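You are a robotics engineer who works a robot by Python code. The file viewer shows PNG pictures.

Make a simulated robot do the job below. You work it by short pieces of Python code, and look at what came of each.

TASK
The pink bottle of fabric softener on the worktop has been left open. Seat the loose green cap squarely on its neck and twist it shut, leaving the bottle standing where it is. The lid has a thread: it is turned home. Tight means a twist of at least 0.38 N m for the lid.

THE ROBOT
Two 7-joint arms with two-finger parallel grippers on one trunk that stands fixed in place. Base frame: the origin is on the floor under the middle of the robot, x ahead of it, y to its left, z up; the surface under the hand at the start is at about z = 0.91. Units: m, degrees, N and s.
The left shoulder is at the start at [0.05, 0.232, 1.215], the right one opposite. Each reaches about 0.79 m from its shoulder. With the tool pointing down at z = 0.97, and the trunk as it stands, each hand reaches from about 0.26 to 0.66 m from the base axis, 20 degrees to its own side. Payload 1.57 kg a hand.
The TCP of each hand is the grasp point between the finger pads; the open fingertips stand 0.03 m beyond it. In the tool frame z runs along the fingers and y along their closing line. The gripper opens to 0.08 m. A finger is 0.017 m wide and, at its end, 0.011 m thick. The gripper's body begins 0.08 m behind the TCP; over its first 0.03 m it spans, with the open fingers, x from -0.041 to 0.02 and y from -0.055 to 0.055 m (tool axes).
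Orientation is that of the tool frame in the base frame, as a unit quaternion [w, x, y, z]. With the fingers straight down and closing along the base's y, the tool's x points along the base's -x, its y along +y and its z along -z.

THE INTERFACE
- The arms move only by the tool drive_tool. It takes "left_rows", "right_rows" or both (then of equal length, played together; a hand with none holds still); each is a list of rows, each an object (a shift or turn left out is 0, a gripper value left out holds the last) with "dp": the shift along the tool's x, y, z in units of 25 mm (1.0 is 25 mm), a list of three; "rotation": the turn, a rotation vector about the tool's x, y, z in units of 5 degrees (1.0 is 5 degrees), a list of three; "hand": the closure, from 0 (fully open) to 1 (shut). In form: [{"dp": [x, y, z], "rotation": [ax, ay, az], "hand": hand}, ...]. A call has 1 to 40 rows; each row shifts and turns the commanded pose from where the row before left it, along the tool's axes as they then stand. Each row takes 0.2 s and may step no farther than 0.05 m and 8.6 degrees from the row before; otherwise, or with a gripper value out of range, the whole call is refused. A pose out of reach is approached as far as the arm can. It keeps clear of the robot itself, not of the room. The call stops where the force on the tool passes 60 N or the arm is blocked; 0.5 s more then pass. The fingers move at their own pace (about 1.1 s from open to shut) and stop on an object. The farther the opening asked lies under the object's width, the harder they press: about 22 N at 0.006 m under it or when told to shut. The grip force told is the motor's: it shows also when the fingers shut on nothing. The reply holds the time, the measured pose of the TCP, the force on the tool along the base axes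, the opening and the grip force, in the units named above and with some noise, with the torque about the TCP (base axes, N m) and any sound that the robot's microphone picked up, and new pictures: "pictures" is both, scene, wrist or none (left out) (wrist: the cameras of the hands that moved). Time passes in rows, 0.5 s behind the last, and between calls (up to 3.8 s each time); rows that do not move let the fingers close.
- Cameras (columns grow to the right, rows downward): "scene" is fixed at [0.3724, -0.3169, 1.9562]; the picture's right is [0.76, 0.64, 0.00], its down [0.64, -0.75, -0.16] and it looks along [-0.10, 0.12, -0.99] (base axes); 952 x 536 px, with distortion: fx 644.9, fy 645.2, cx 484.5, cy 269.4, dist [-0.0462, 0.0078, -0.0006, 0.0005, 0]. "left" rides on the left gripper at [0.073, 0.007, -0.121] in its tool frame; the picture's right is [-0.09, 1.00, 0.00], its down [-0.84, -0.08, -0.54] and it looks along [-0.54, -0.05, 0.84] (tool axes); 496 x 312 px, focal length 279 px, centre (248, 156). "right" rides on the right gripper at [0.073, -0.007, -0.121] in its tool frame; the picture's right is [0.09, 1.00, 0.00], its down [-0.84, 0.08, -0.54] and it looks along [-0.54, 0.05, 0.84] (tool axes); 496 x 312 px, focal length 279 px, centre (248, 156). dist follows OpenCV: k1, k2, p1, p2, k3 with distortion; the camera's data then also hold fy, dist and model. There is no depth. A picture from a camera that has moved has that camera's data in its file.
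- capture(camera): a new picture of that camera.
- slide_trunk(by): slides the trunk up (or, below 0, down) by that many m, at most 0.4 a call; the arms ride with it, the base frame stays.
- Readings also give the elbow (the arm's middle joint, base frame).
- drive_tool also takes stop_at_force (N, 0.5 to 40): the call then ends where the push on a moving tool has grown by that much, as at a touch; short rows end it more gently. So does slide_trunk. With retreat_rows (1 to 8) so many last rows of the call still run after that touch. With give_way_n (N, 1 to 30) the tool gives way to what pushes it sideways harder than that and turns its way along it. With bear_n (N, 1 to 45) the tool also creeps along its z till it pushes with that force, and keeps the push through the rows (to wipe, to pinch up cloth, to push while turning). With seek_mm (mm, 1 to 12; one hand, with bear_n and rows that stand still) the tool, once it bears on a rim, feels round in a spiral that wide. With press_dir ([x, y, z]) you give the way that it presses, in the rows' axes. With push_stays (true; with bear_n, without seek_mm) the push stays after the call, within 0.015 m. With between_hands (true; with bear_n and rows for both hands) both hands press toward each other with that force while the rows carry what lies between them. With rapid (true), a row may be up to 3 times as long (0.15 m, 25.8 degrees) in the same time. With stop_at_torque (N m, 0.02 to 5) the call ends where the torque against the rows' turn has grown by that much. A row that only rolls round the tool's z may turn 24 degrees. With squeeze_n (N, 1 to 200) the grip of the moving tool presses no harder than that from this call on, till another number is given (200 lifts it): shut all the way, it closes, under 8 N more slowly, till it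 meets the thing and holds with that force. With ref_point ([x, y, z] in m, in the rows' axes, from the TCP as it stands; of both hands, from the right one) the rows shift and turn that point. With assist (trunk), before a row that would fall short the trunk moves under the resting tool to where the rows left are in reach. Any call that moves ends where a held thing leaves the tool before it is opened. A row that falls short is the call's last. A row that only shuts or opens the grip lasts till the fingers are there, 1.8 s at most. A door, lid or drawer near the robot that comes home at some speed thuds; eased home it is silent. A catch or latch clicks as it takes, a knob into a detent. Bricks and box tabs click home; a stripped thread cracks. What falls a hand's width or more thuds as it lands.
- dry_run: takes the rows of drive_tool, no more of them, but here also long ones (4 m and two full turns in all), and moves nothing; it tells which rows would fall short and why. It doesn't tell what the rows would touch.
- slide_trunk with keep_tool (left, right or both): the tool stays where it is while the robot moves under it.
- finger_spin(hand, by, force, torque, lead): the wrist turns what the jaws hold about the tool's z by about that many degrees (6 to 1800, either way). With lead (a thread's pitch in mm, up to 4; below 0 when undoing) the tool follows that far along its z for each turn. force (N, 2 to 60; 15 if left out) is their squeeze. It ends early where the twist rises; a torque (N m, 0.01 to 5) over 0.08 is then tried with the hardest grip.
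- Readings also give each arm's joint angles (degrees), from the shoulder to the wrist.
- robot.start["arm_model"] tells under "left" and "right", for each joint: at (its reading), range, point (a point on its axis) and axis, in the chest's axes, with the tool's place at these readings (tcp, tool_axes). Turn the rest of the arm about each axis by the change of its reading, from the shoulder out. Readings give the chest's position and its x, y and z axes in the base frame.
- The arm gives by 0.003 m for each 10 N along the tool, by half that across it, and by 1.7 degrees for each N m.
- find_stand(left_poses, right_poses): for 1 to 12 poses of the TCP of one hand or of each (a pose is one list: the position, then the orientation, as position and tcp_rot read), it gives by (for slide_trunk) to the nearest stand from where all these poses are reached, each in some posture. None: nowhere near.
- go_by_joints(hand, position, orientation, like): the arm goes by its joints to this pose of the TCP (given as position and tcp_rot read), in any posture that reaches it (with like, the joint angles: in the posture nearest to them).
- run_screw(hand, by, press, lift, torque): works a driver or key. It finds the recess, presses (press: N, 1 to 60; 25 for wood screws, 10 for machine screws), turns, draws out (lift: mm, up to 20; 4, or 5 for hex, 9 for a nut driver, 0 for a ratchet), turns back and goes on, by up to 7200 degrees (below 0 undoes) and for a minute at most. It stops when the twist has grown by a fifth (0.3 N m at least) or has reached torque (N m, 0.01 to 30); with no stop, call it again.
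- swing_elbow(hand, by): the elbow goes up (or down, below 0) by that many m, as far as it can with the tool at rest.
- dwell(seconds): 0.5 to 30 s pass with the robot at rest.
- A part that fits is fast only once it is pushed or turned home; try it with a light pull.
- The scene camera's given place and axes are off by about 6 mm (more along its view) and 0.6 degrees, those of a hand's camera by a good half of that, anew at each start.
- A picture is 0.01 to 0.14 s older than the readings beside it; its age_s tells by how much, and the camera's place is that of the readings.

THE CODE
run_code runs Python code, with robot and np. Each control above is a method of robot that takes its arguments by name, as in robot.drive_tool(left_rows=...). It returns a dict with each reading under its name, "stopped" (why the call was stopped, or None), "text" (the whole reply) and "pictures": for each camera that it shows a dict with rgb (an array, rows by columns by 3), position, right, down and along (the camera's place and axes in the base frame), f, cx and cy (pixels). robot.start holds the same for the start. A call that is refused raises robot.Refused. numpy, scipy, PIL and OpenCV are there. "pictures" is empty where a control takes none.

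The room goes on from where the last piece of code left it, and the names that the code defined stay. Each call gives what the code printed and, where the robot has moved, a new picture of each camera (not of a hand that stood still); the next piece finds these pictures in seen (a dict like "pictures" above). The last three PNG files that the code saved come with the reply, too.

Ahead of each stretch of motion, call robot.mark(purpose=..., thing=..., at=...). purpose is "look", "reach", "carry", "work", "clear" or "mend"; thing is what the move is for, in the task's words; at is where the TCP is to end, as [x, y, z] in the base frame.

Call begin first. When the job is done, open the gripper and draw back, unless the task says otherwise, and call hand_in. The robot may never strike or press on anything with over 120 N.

Request:
begin()

```text
The code runs in /workdir/runs/start0.
t: 0.0
left_position: [0.2838, -0.0208, 1.3997]
left_tcp_rot: [0.0, -0.001, 1.0, -0.001]
left_ft_force: [0.7, 0.5, -0.1]
left_wrist_torque: [0.02, -0.01, -0.01]
left_gripper_width: 0.08
left_gripper_force: 0.1
left_joint angles: [151.3, 0.3, -93.5, 59.3, -32.0, 115.2, -108.8]
left_elbow: [0.1937, 0.2146, 1.4731]
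right_position: [0.2791, -0.3008, 1.388]
right_tcp_rot: [0.001, 0.0, 1.0, 0.001]
right_ft_force: [-0.2, 0.2, -0.6]
right_wrist_torque: [-0.01, 0.03, 0.0]
right_gripper_width: 0.0801
right_gripper_force: 0.0
right_joint angles: [4.8, 144.6, 30.5, 85.7, -30.1, 115.2, -155.9]
right_elbow: [0.0456, -0.3942, 1.461]
trunk travel left (down, up): [-0.383, 0.059]
chest position: [-0.0002, 0.0002, 1.2146]
chest axes: [[1.0, 0.0004, 0.0], [-0.0004, 1.0, 0.0], [0.0, 0.0, 1.0]]
at 0 s; pictures: scene, right, left
```

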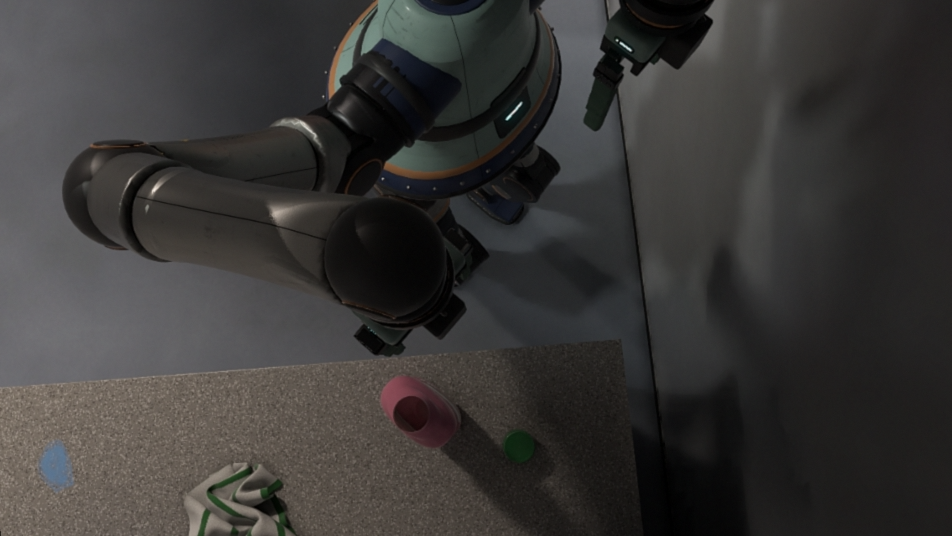

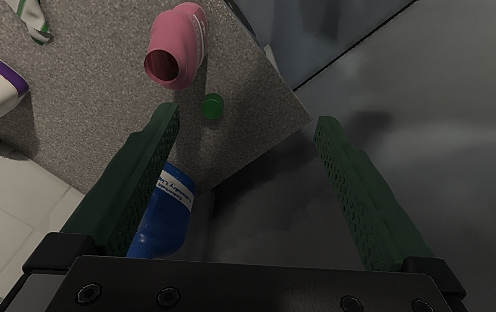

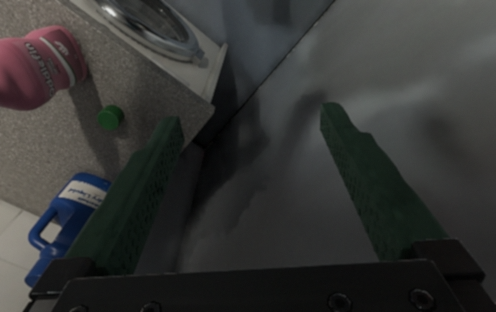

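```python
from PIL import Image
import cv2
s=robot.start
print(s.keys())
for k,p in s['pictures'].items():
    print(k,{a:(b if a!='rgb' else b.shape) for a,b in p.items()})
print(s['arm_model'])
def crop(p,box,sc,name,gain=1.0):
    im=Image.fromarray(np.clip(p['rgb'].astype(float)*gain,0,255).astype(np.uint8)).crop(box)
    im=im.resize((int(im.width*sc),int(im.height*sc)),Image.BICUBIC); im.save(name)
P=s['pictures']
crop(P['scene'],(360,350,560,490),6,'a.png',1.6)
crop(P['right'],(120,0,260,140),7,'b.png',1.6)
crop(P['left'],(0,0,160,150),6,'c.png',1.6)
```

```text
dict_keys(['stopped', 'text', 't', 'left_position', 'left_tcp_rot', 'left_ft_force', 'left_wrist_torque', 'left_gripper_width', 'left_gripper_force', 'left_joint angles', 'left_elbow', 'right_position', 'right_tcp_rot', 'right_ft_force', 'right_wrist_torque', 'right_gripper_width', 'right_gripper_force', 'right_joint angles', 'right_elbow', 'trunk travel left (down, up)', 'chest position', 'chest axes', 'pictures', 'arm_model'])
scene {'position': array([ 0.3724, -0.3169,  1.9562]), 'right': array([0.7645, 0.6446, 0.    ]), 'down': array([ 0.636 , -0.7544, -0.1622]), 'along': array([-0.1046,  0.124 , -0.9868]), 'f': 644.9, 'cx': 484.5, 'cy': 269.4, 'fy': 645.2, 'dist': array([-0.0462,  0.0078, -0.0006,  0.0005,  0.    ]), 'model': 'radial', 'age_s': 0.026, 'rgb': (536, 952, 3)}
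right {'position': array([ 0.2067, -0.3073,  1.5092]), 'right': array([-0.0936,  0.9956,  0.0013]), 'down': array([0.837 , 0.0779, 0.5415]), 'along': array([ 0.539 ,  0.0518, -0.8407]), 'f': 279.1, 'cx': 248.0, 'cy': 156.0, 'age_s': 0.034, 'rgb': (312, 496, 3)}
left {'position': array([ 0.2108, -0.0134,  1.5205]), 'right': array([ 0.0911,  0.9959, -0.0029]), 'down': array([ 0.838 , -0.075 ,  0.5404]), 'along': array([ 0.5379, -0.0516, -0.8414]), 'f': 279.1, 'cx': 248.0, 'cy': 156.0, 'age_s': 0.046, 'rgb': (312, 496, 3)}
{'left': {'at': [151.26, 0.26, -93.45, 59.28, -32.0, 115.16, -108.76], 'range': [[-66.0, 170.0], [-23.0, 147.0], [-147.0, 147.0], [2.0, 144.0], [-164.0, 164.0], [-115.0, 115.0], [-172.0, 172.0]], 'point': [[0.05, 0.1677, 0.0], [0.05, 0.2321, 0.0], [0.0925, 0.2325, 0.0775], [0.1927, 0.2135, 0.2577], [0.2271, 0.1457, 0.312], [0.2839, -0.0201, 0.3946], [0.2839, -0.0202, 0.3396]], 'axis': [[0.0, -1.0, 0.0], [-0.8768, 0.0, 0.4808], [-0.4808, -0.0046, -0.8768], [0.8751, 0.0602, -0.4802], [-0.293, 0.8557, -0.4266], [0.9462, 0.3234, -0.001], [0.0005, 0.0018, 1.0]], 'slides': [False, False, False, False, False, False, False], 'tcp': [0.2838, -0.0205, 0.1846], 'tool_axes': [[-1.0, -0.0019, 0.0005], [-0.0019, 1.0, -0.0018], [-0.0005, -0.0018, -1.0]]}, 'right': {'at': [4.82, 144.59, 30.49, 85.71, -30.05, 115.16, -155.93], 'range': [[-66.0, 170.0], [-23.0, 147.0], [-147.0, 147.0], [2.0, 144.0], [-164.0, 164.0], [-115.0, 115.0], [-172.0, 172.0]], 'point': [[0.05, -0.1677, 0.0], [0.05, -0.2321, 0.0], [0.0439, -0.2833, 0.0718], [0.0465, -0.3945, 0.2465], [0.1193, -0.373, 0.3009], [0.2794, -0.3015, 0.3833], [0.2794, -0.3014, 0.3283]], 'axis': [[0.0, -1.0, 0.0], [-0.9965, 0.0, -0.0841], [-0.0685, -0.5794, 0.8121], [-0.5476, 0.7023, 0.4549], [0.8265, 0.369, 0.4251], [-0.4085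, 0.9128, 0.0018], [-0.0008, 0.0016, -1.0]], 'slides': [False, False, False, False, False, False, False], 'tcp': [0.2793, -0.3011, 0.1733], 'tool_axes': [[-1.0, -0.0007, 0.0008], [-0.0007, 1.0, 0.0016], [-0.0008, 0.0016, -1.0]]}}
at 0 s; pictures: a.png, b.png, c.png
```

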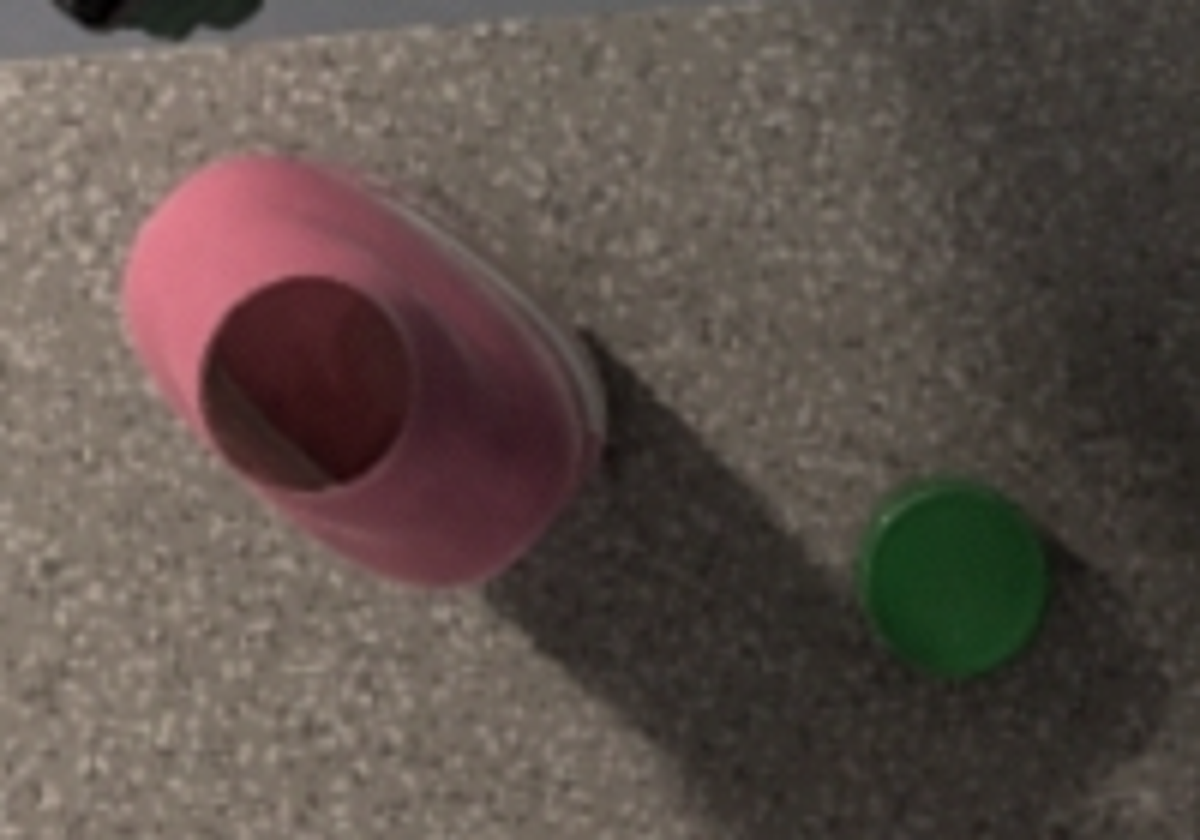

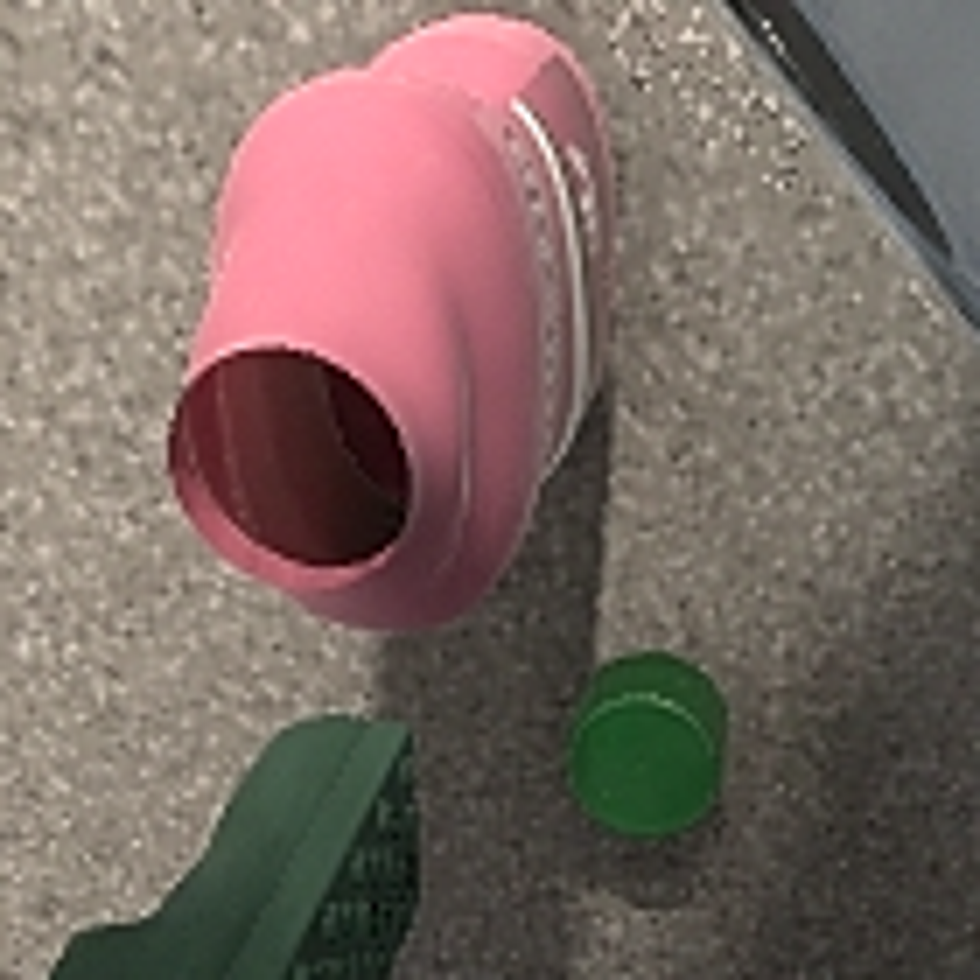

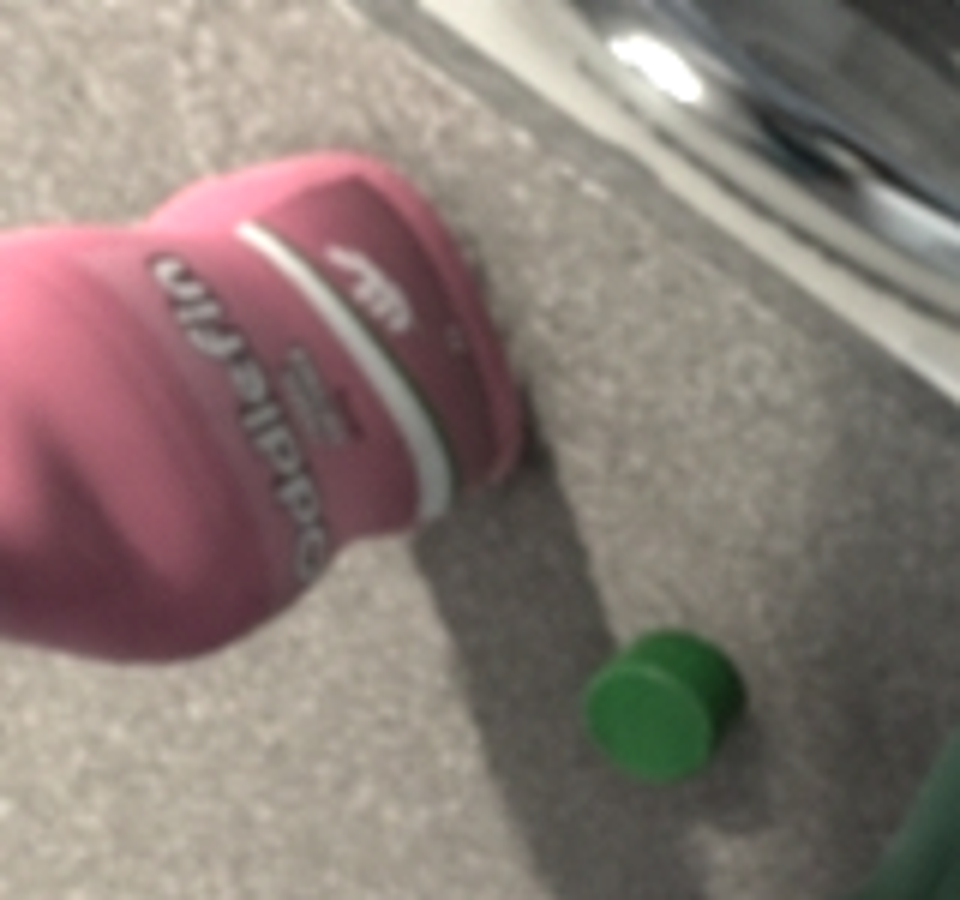

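```python
from scipy.spatial.transform import Rotation as R
from scipy.optimize import least_squares
def Kmat(p): return np.array([[p['f'],0,p['cx']],[0,p.get('fy',p['f']),p['cy']],[0,0,1.]])
def ray(p,uv):
    d=p.get('dist',None)
    xy=cv2.undistortPoints(np.array([[uv]],float),Kmat(p),np.zeros(5) if d is None else np.array(d))[0,0]
    v=xy[0]*np.array(p['right'])+xy[1]*np.array(p['down'])+np.array(p['along'])
    return np.array(p['position']),v/np.linalg.norm(v)
def proj(p,X):
    X=np.atleast_2d(X)-p['position']
    C=np.stack([X@p['right'],X@p['down'],X@p['along']],1)
    d=p.get('dist',None)
    return cv2.projectPoints(C,np.zeros(3),np.zeros(3),Kmat(p),np.zeros(5) if d is None else np.array(d))[0][:,0]
def onz(p,uv,z):
    o,v=ray(p,uv); return o+v*(z-o[2])/v[2]
def tri(obs):
    A=np.zeros((3,3));b=np.zeros(3);rs=[]
    for p,uv in obs:
        o,v=ray(p,uv);M=np.eye(3)-np.outer(v,v);A+=M;b+=M@o;rs.append((o,M))
    X=np.linalg.solve(A,b)
    return X,[round(float(np.linalg.norm(M@(X-o))),4) for o,M in rs]
np.set_printoptions(precision=4,suppress=True,linewidth=150)
m=tri([(P['scene'],(411.2,414.0)),(P['right'],(161.4,66.9))]);print('mouth',m)
c=tri([(P['scene'],(518.8,447.2)),(P['right'],(211.9,109.3)),(P['left'],(108,120.2))]);print('cap',c)
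print(tri([(P['right'],(211.9,109.3)),(P['left'],(108,120.2))]))
print(tri([(P['scene'],(518.8,447.2)),(P['left'],(108,120.2))]))
print(tri([(P['scene'],(518.8,447.2)),(P['right'],(211.9,109.3))]))
for X,w in((m[0],215/6),(c[0],185/6)):
    print('dia',w*((X-P['scene']['position'])@P['scene']['along'])/645)
print('edges',[onz(P['scene'],u,0.91) for u in [(0,387),(300,365),(620,340),(640,530)]])
for z in (1.0,1.05,1.1):
  print(z,[onz(P['scene'],(360+a/6,350+b/6),z) for a,b in [(180,195),(520,555),(460,280),(245,475)]])
print('blue',onz(P['left'],(85,185),0.95),onz(P['right'],(175,180),0.95))
for k in P: Image.fromarray(np.clip((P[k]['rgb']/255.)**0.6*255,0,255).astype(np.uint8)).resize((1428,804) if k=='scene' else (1488,936),Image.BICUBIC).save(k+'.png')
```

```text
mouth (array([ 0.3302, -0.4196,  1.0963]), [0.0027, 0.0027])
cap (array([ 0.4756, -0.3699,  0.91  ]), [0.0107, 0.0061, 0.0095])
(array([ 0.4597, -0.3628,  0.9342]), [0.0007, 0.0007])
(array([ 0.4778, -0.3727,  0.9098]), [0.0096, 0.0096])
(array([ 0.4911, -0.3699,  0.8646]), [0.0003, 0.0003])
dia 0.046676781473936724
dia 0.048523000521858144
edges [array([-0.2198, -0.8472,  0.91  ]), array([ 0.1347, -0.4968,  0.91  ]), array([ 0.5038, -0.1326,  0.91  ]), array([ 0.7114, -0.3437,  0.91  ])]
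1.0 [array([ 0.2734, -0.4142,  1.    ]), array([ 0.3925, -0.4257,  1.    ]), array([ 0.3389, -0.3855,  1.    ]), array([ 0.3295, -0.4543,  1.    ])]
1.05 [array([ 0.2786, -0.4092,  1.05  ]), array([ 0.3915, -0.42  ,  1.05  ]), array([ 0.3407, -0.3819,  1.05  ]), array([ 0.3318, -0.4471,  1.05  ])]
1.1 [array([ 0.2837, -0.4041,  1.1   ]), array([ 0.3904, -0.4143,  1.1   ]), array([ 0.3424, -0.3783,  1.1   ]), array([ 0.334 , -0.4399,  1.1   ])]
blue [ 0.6271 -0.4801  0.95  ] [ 0.654  -0.4494  0.95  ]
at 0 s; pictures: scene.png, right.png, left.png
```

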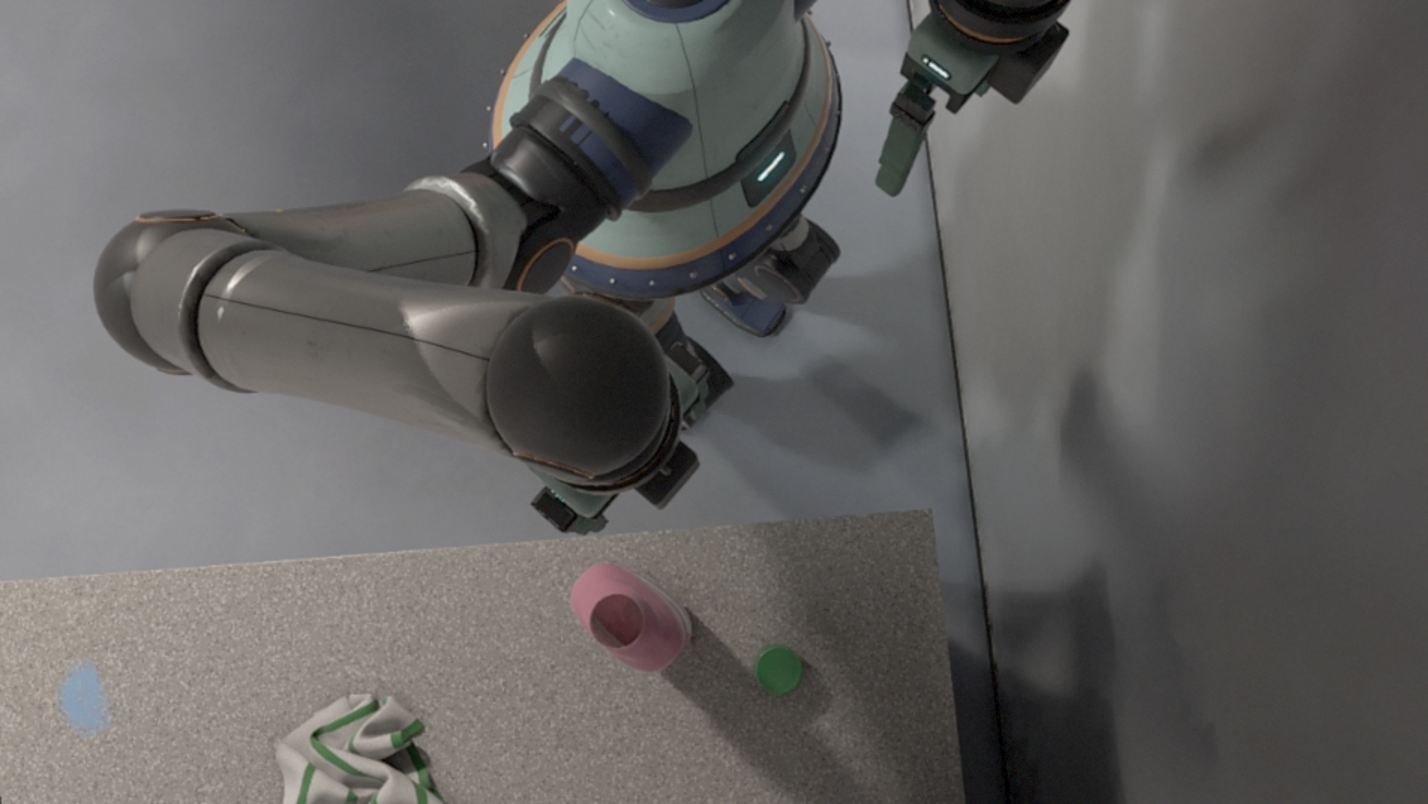

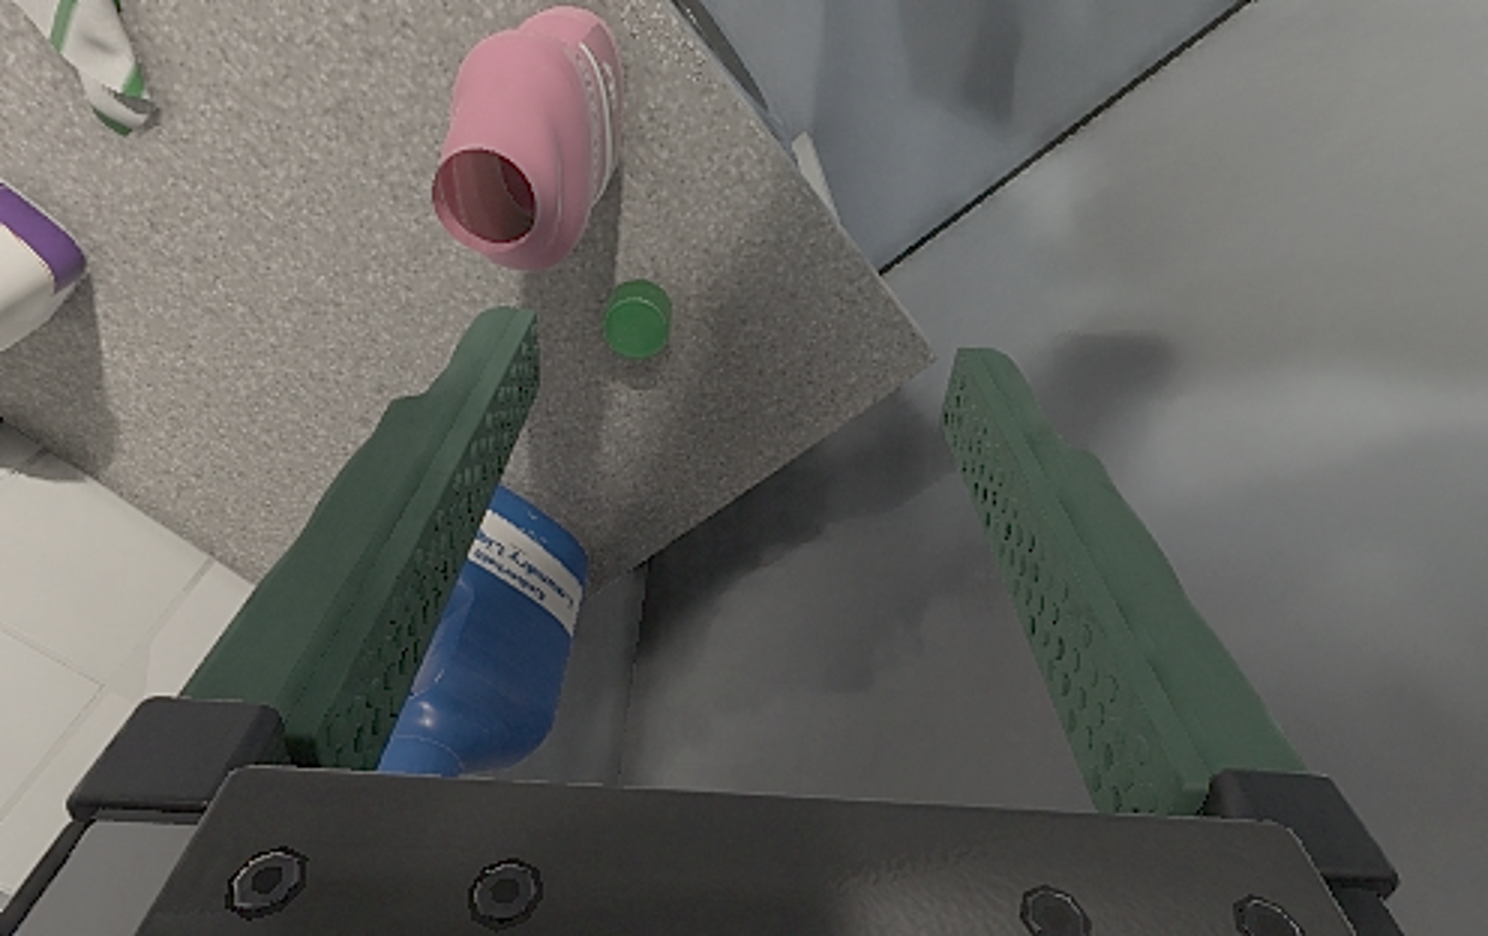

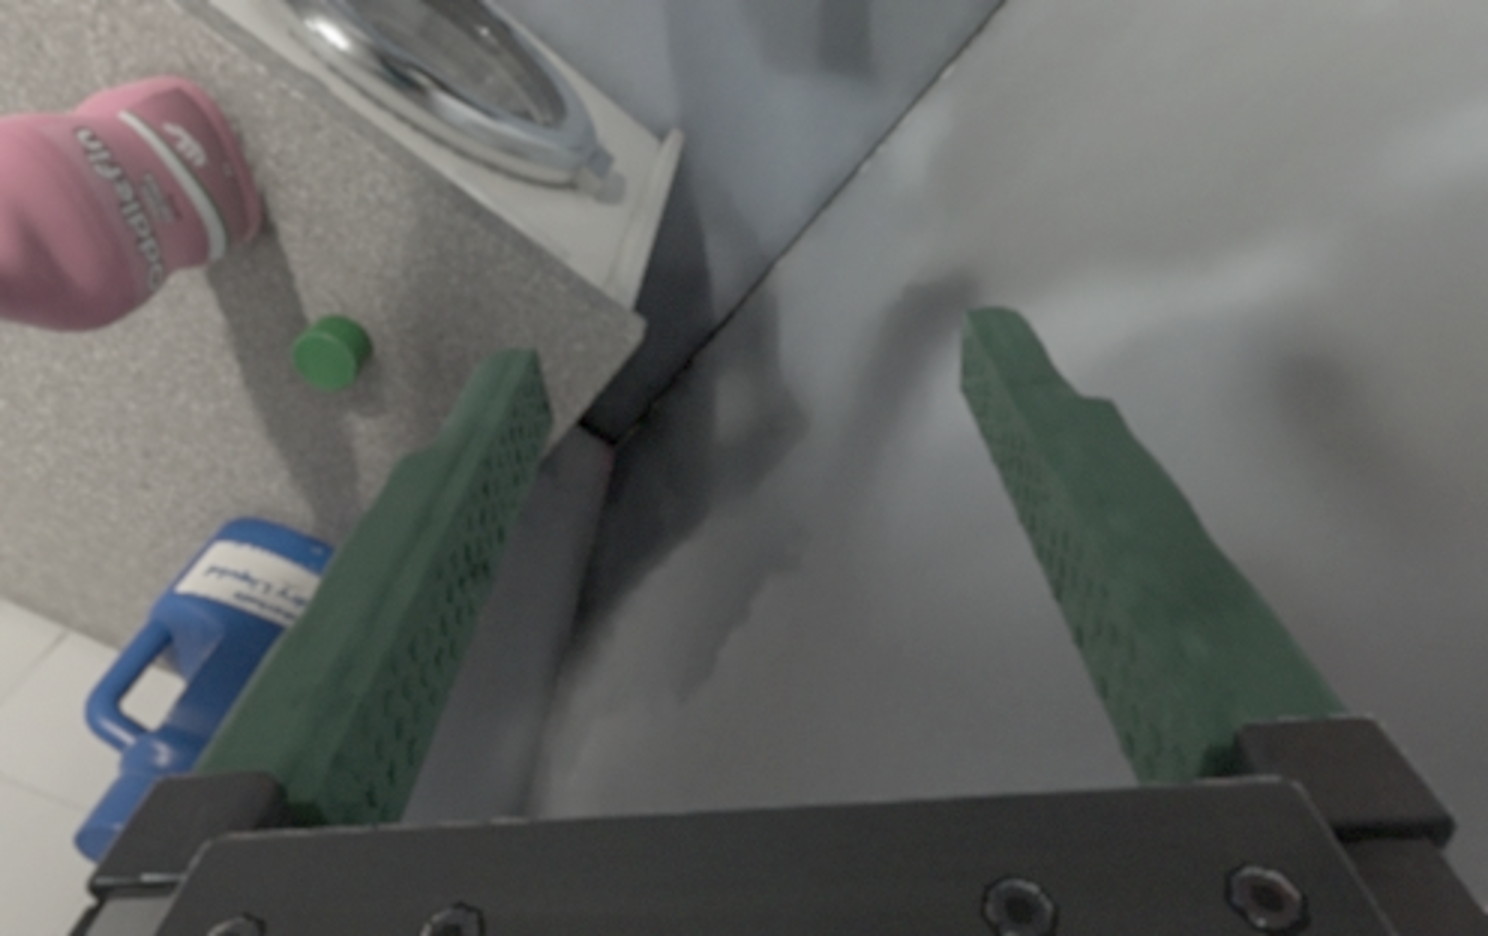

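```python
def avgcap(cam,n=6):
    ps=[robot.capture(camera=cam)['pictures'][cam] for _ in range(n)]
    p=dict(ps[-1]); p['rgb']=np.mean([q['rgb'].astype(float) for q in ps],0)
    for k in('position','right','down','along'): p[k]=np.mean([q[k] for q in ps],0)
    return p
A0={k:avgcap(k) for k in('scene','right','left')}
def crop(p,box,sc,name,gam=0.65,pts=None):
    a=np.clip((p['rgb']/255.)**gam*255,0,255).astype(np.uint8)
    im=Image.fromarray(a).crop(box)
    im=np.array(im.resize((int(im.width*sc),int(im.height*sc)),Image.BICUBIC))
    if pts is not None:
        for u in pts: cv2.circle(im,(int((u[0]+.5-box[0])*sc),int((u[1]+.5-box[1])*sc)),1,(255,255,0),-1)
    Image.fromarray(im).save(name)
crop(A0['scene'],(360,320,640,490),5,'a.png')
crop(A0['right'],(120,0,330,140),7,'b.png')
crop(A0['left'],(0,0,230,150),6,'c.png')
def quat(Rm):
    q=R.from_matrix(Rm).as_quat(); return [q[3],q[0],q[1],q[2]]
def rotm(q): return R.from_quat([q[1],q[2],q[3],q[0]]).as_matrix()
def side(a,pitch=0,camup=True):
    a=np.radians(a);p=np.radians(pitch)
    z=np.array([np.cos(a)*np.cos(p),-np.sin(a)*np.cos(p),-np.sin(p)])
    up=np.array([0,0,1.]);x=up-z*(up@z);x/=np.linalg.norm(x)
    if not camup:x=-x
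    return np.stack([x,np.cross(z,x),z],1)
def down(yaw): return R.from_euler('z',yaw,degrees=True).as_matrix()@np.diag([-1.,1,-1])
for a in(20,30,40,50,60,75,90):
  for pitch in (0,25):
    Rm=side(a,pitch);pos=np.array([0.32,-0.415,1.03])-0.015*Rm[:,2]
    r=robot.find_stand(left_poses=[list(pos)+quat(Rm)]);print(a,pitch,r['text'])
```

```text
20 0 by: None
20 25 by: None
30 0 by: None
30 25 by: None
40 0 by: None
40 25 by: None
50 0 by: None
50 25 by: None
60 0 by: None
60 25 by: None
75 0 by: None
75 25 by: None
90 0 by: -0.2
90 25 by: None
at 0 s; pictures: scene, a.png, b.png, c.png
```

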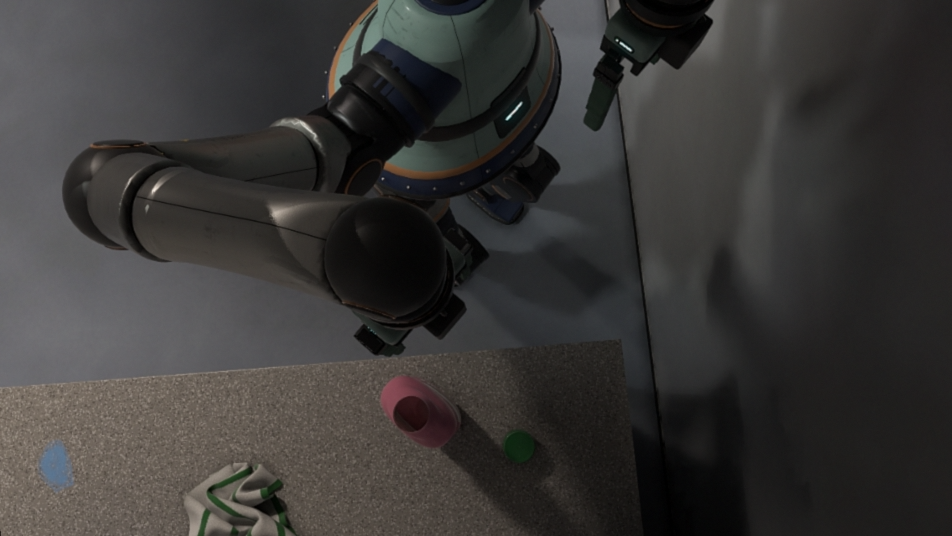

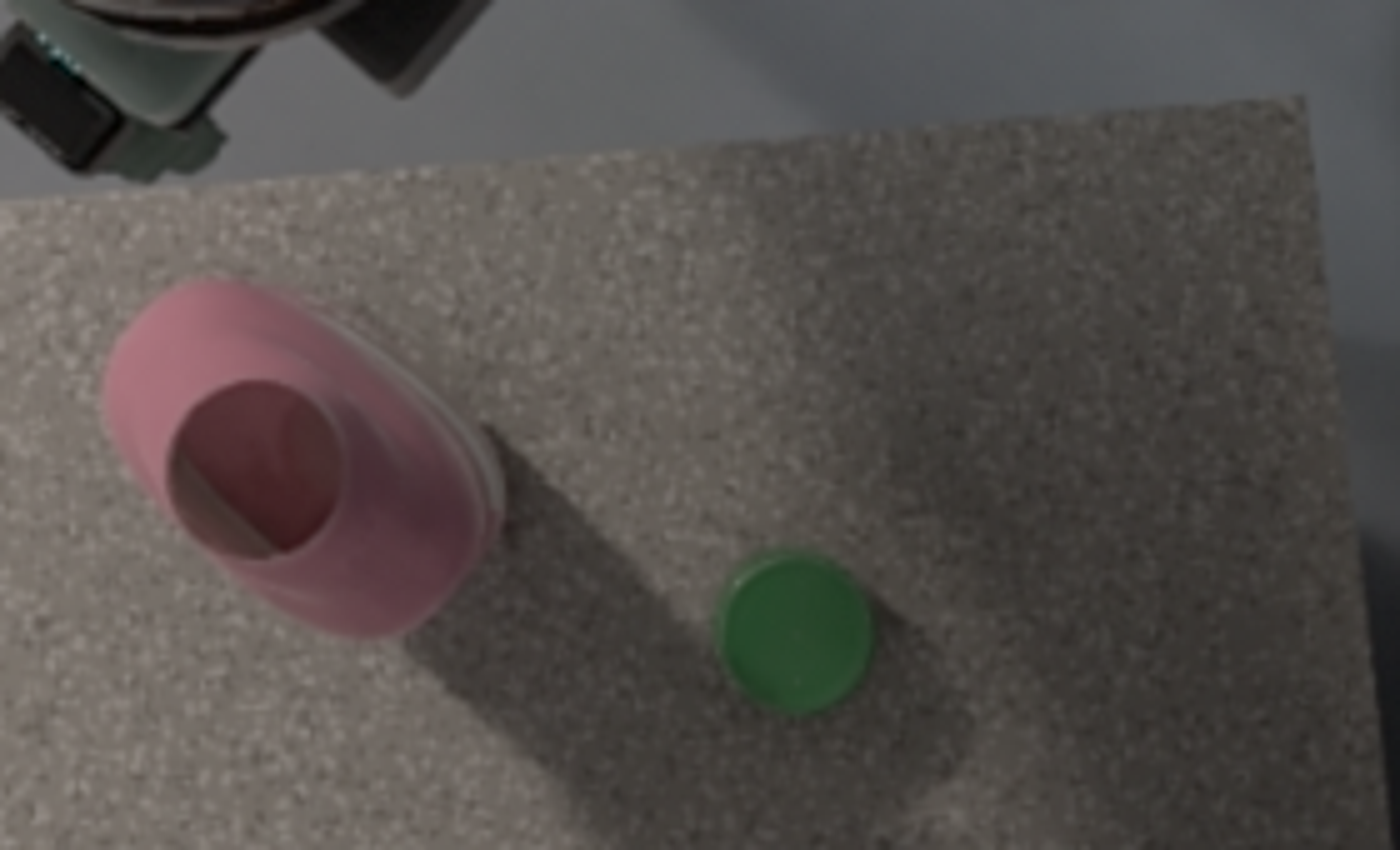

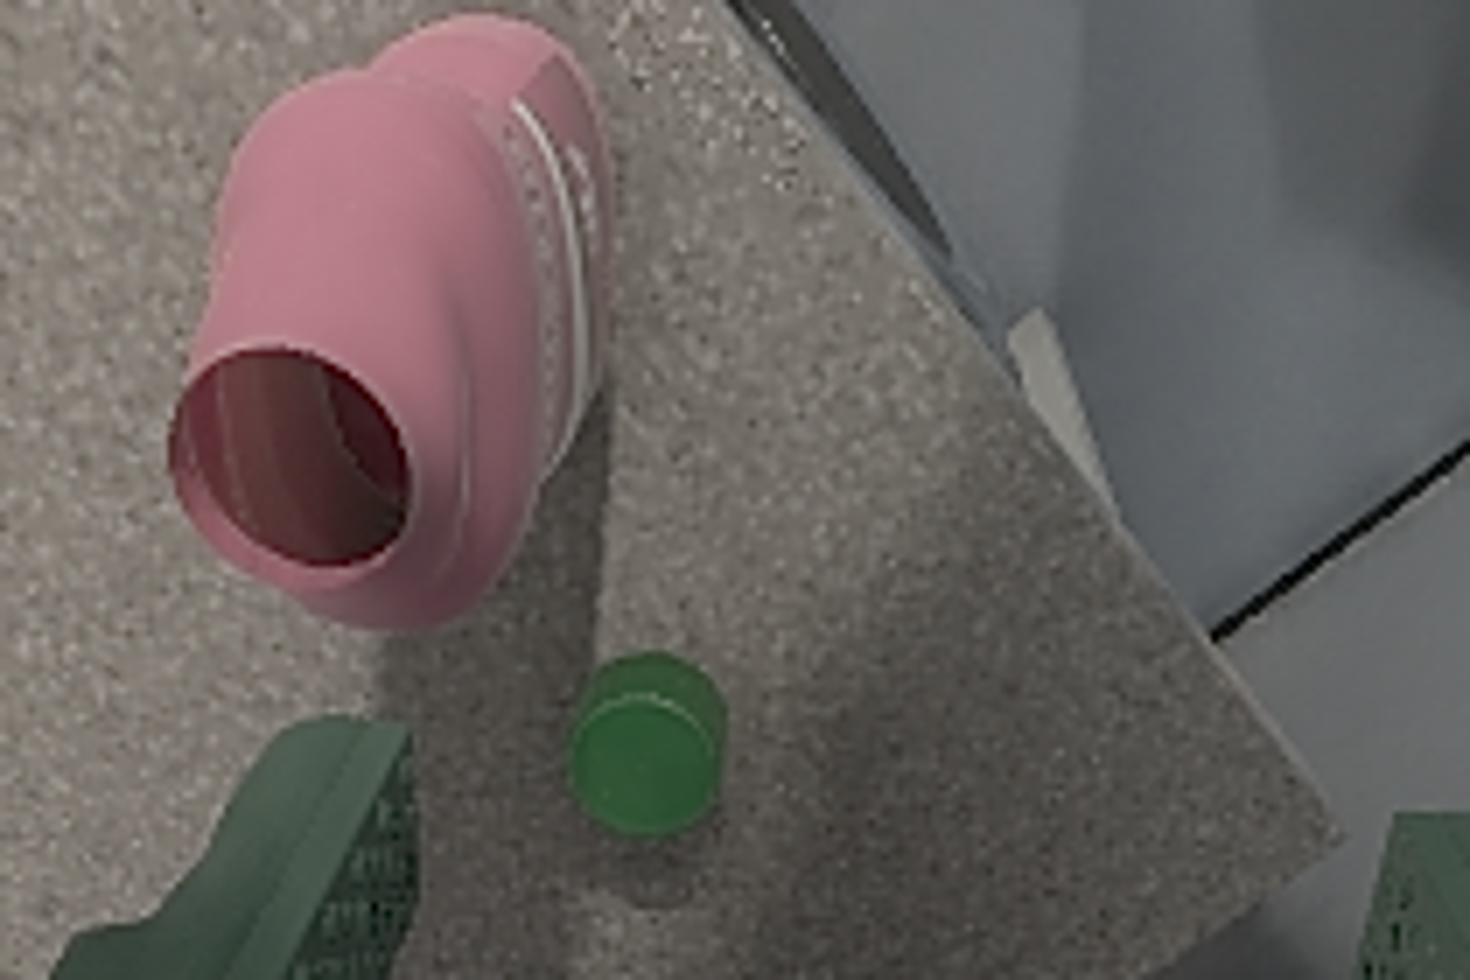

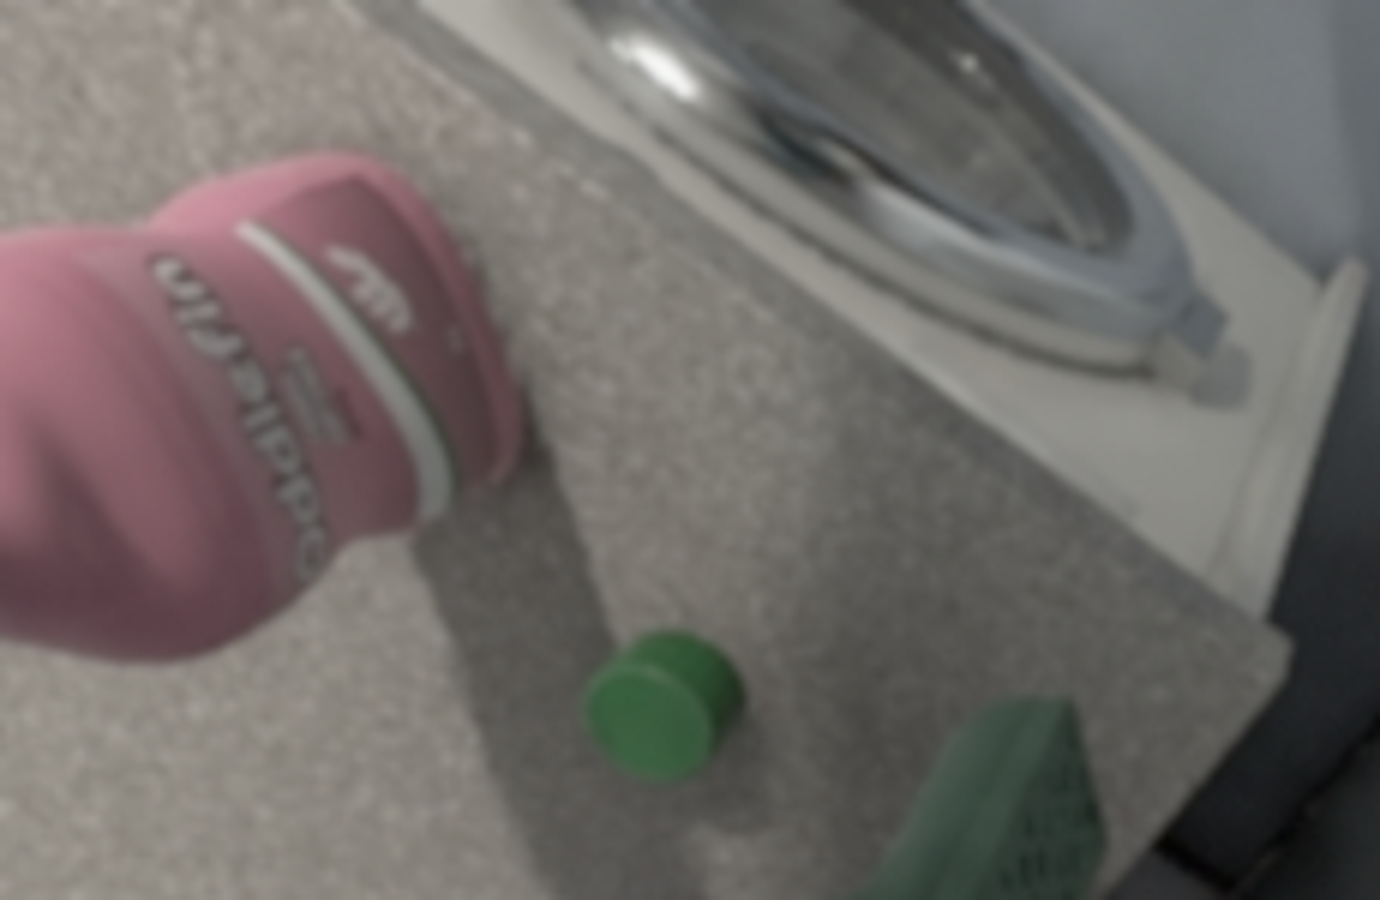

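```python
def crop(p,box,sc,name,gam=0.65,pts=None):
    a=np.clip((p['rgb']/255.)**gam*255,0,255).astype(np.uint8)
    im=Image.fromarray(a).crop(box)
    im=np.array(im.resize((int(im.width*sc),int(im.height*sc)),Image.BICUBIC))
    if pts is not None:
        for u in pts: cv2.circle(im,(int((u[0]-box[0])*sc),int((u[1]-box[1])*sc)),1,(255,255,0),-1)
    Image.fromarray(im).save(name)
def adj(p,e):
    q=dict(p);M=np.stack([p['right'],p['down'],p['along']],1)
    q['position']=p['position']+M@e[:3];M2=M@R.from_rotvec(e[3:6]).as_matrix()
    q['right'],q['down'],q['along']=M2.T;return q
def pts(box,sc,l): return np.array(l,float)/sc+np.array(box[:2])
rimS=pts((360,350),6,[(198,385),(307,274),(416,384),(307,494),(230,307),(384,307),(384,462),(230,462)])
rimR=pts((120,0),7,[(167,455),(272,341),(418,480),(320,592),(190,378),(365,378),(395,560),(205,545)])
def circ(p,uvs,c,r):
    out=[]
    for u in uvs:
        X=onz(p,u,c[2]);out.append((np.linalg.norm(X[:2]-c[:2])-r)*p['f']/((X-p['position'])@p['along']))
    return np.array(out)
def res(x):
    cs={k:adj(A0[k],x[6*i:6*i+6]) for i,k in enumerate(('scene','right','left'))}
    cor,cap,mo,r=x[18:21],x[21:24],x[24:27],x[27]
    o=[x[0:3]/np.array([.004,.004,.008]),x[3:6]/np.radians(.4),x[6:9]/.002,x[9:12]/np.radians(.25),x[12:15]/.002,x[15:18]/np.radians(.25),[(cor[2]-.91)/.004]]
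    for k,u in(('scene',(621,339.2)),('right',(312.1,119.7)),('left',(214.7,112))): o.append((proj(cs[k],cor)[0]-u)/.6)
    for k,u in(('scene',(519.2,447.4)),('right',(211.9,109.3)),('left',(108,120.2))): o.append((proj(cs[k],cap)[0]-u)/.4)
    for k,u in(('right',(213.4,102.7)),('left',(113.8,114.5))): o.append((proj(cs[k],[cap[0],cap[1],cor[2]])[0]-u)/.4)
    o.append(circ(cs['scene'],rimS,mo,r)/.5);o.append(circ(cs['right'],rimR,mo,r)/.5)
    return np.concatenate(o)
x0=np.r_[np.zeros(18),.5,-.13,.91,.46,-.365,.94,.32,-.415,1.12,.022]
f=least_squares(res,x0,x_scale=0.001);print(f.cost,f.x[:18].reshape(3,6),f.x[18:]);print(np.sqrt(np.diag(np.linalg.inv(f.jac.T@f.jac)))[18:])
C0={k:adj(A0[k],f.x[6*i:6*i+6]) for i,k in enumerate(('scene','right','left'))}
print('label corner',tri([(C0['right'],(120+553/7,52/7)),(C0['left'],(358/6,175/6))]))
print('stripe',tri([(C0['right'],(120+515/7,98/7)),(C0['left'],(240/6,226/6))]))
print('blue',tri([(C0['right'],(412/3,775/3)),(C0['left'],(125/3,825/3))]),[onz(C0['right'],u,.91) for u in[(500/3,487/3),(583/3,545/3)]],onz(C0['left'],(240/3,518/3),.91))
```

```text
14.80944545131017 [[-0.0018 -0.0066  0.0014  0.0148 -0.0124  0.0002]
 [-0.      0.0006 -0.0011 -0.0022  0.0058 -0.0007]
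 [-0.0008  0.0009  0.0015 -0.0034 -0.0004  0.0034]] [ 0.478  -0.1223  0.9072  0.4584 -0.3589  0.9419  0.3134 -0.4035  1.1555  0.0222]
[0.003  0.0026 0.0037 0.0029 0.0026 0.0038 0.0022 0.0024 0.0041 0.0003]
label corner (array([ 0.2649, -0.3891,  0.9288]), [0.0004, 0.0004])
stripe (array([ 0.2691, -0.389 ,  0.9935]), [0.0004, 0.0004])
blue (array([ 0.665 , -0.4661,  1.1827]), [0.004, 0.004]) [array([ 0.6323, -0.4744,  0.91  ]), array([ 0.6895, -0.4034,  0.91  ])] [ 0.6161 -0.5106  0.91  ]
at 0 s; pictures: none, as the robot has not moved
```

```python
from scipy import ndimage as ndi
from scipy.interpolate import PchipInterpolator as PI
def pinkmask(p):
    a=ndi.gaussian_filter(p['rgb'].astype(float),(.5,.5,0));m=(a[...,0]-a[...,1])/(a[...,0]+a[...,1]+5)>0.14
    m=ndi.binary_fill_holes(ndi.binary_closing(np.pad(m,6,mode='edge'),iterations=4)[6:-6,6:-6])
    l,n=ndi.label(m);return l==(1+np.argmax([(l==i+1).sum() for i in range(n)]))
MK={k:pinkmask(C0[k]) for k in C0}
SD={k:ndi.distance_transform_edt(~MK[k])-ndi.distance_transform_edt(MK[k]) for k in MK}
mo=f.x[24:27].copy();cap0=f.x[21:24].copy()
def ring(c,yaw,a,b,z,n=2.5,N=90):
    t=np.linspace(0,2*np.pi,N,endpoint=False)
    x=a*np.sign(np.cos(t))*abs(np.cos(t))**(2/n);y=b*np.sign(np.sin(t))*abs(np.sin(t))**(2/n)
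    cy,sy=np.cos(np.radians(yaw)),np.sin(np.radians(yaw))
    return np.stack([c[0]+cy*x-sy*y,c[1]+sy*x+cy*y,np.full(N,z)],1)
def inside(X):
    for k in C0:
        u=proj(C0[k],X)-.5;ok=u[:,0]>0
        if ok.any() and ndi.map_coordinates(SD[k],u[ok][:,::-1].T,order=1).max()>1.0: return False
    return True
allp=[]
for z in np.arange(.915,1.16,.015):
    o=[]
    for ratio in(.55,.6,.8,1):
        a=.015
        while a<.09 and inside(ring(mo,-6,a,a*ratio,z,2.5 if ratio<.7 else 2)):a+=.001
        o.append(round(a-.001,3))
    print(round(z,3),o)
    allp.append(ring(mo,-6,o[1],o[1]*.6,z))
allp=np.concatenate(allp[::2])
crop(C0['left'],(0,0,130,130),7,'c.png',pts=proj(C0['left'],allp))
crop(C0['scene'],(360,360,480,460),9,'a.png',pts=proj(C0['scene'],allp))
crop(C0['right'],(120,0,240,100),9,'b.png',pts=proj(C0['right'],allp))
for z in(1.02,1.12):
 for a in(50,60,70,80,90,100,110):
    Rm=side(a,0);pos=np.array([0.313,-0.404,z])-0.02*Rm[:,2]
    r=robot.find_stand(left_poses=[list(pos)+quat(Rm)]);print(z,a,r['text'])
```

```text
0.915 [0.014, 0.014, 0.014, 0.014]
0.93 [0.014, 0.014, 0.014, 0.014]
0.945 [0.014, 0.014, 0.014, 0.014]
0.96 [0.014, 0.014, 0.014, 0.014]
0.975 [0.025, 0.023, 0.019, 0.016]
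0.99 [0.031, 0.03, 0.024, 0.019]
1.005 [0.035, 0.034, 0.027, 0.022]
1.02 [0.04, 0.037, 0.03, 0.024]
1.035 [0.044, 0.041, 0.033, 0.026]
1.05 [0.048, 0.045, 0.036, 0.029]
1.065 [0.052, 0.049, 0.039, 0.031]
1.08 [0.054, 0.052, 0.04, 0.032]
1.095 [0.045, 0.045, 0.039, 0.031]
1.11 [0.035, 0.035, 0.036, 0.029]
1.125 [0.028, 0.028, 0.028, 0.026]
1.14 [0.029, 0.029, 0.03, 0.024]
1.155 [0.023, 0.022, 0.023, 0.022]
1.02 50 by: None
1.02 60 by: None
1.02 70 by: None
1.02 80 by: -0.2
1.02 90 by: -0.2
1.02 100 by: -0.2
1.02 110 by: None
1.12 50 by: None
1.12 60 by: None
1.12 70 by: None
1.12 80 by: -0.1
1.12 90 by: -0.1
1.12 100 by: -0.1
1.12 110 by: None
at 0 s; pictures: scene, c.png, a.png, b.png
```

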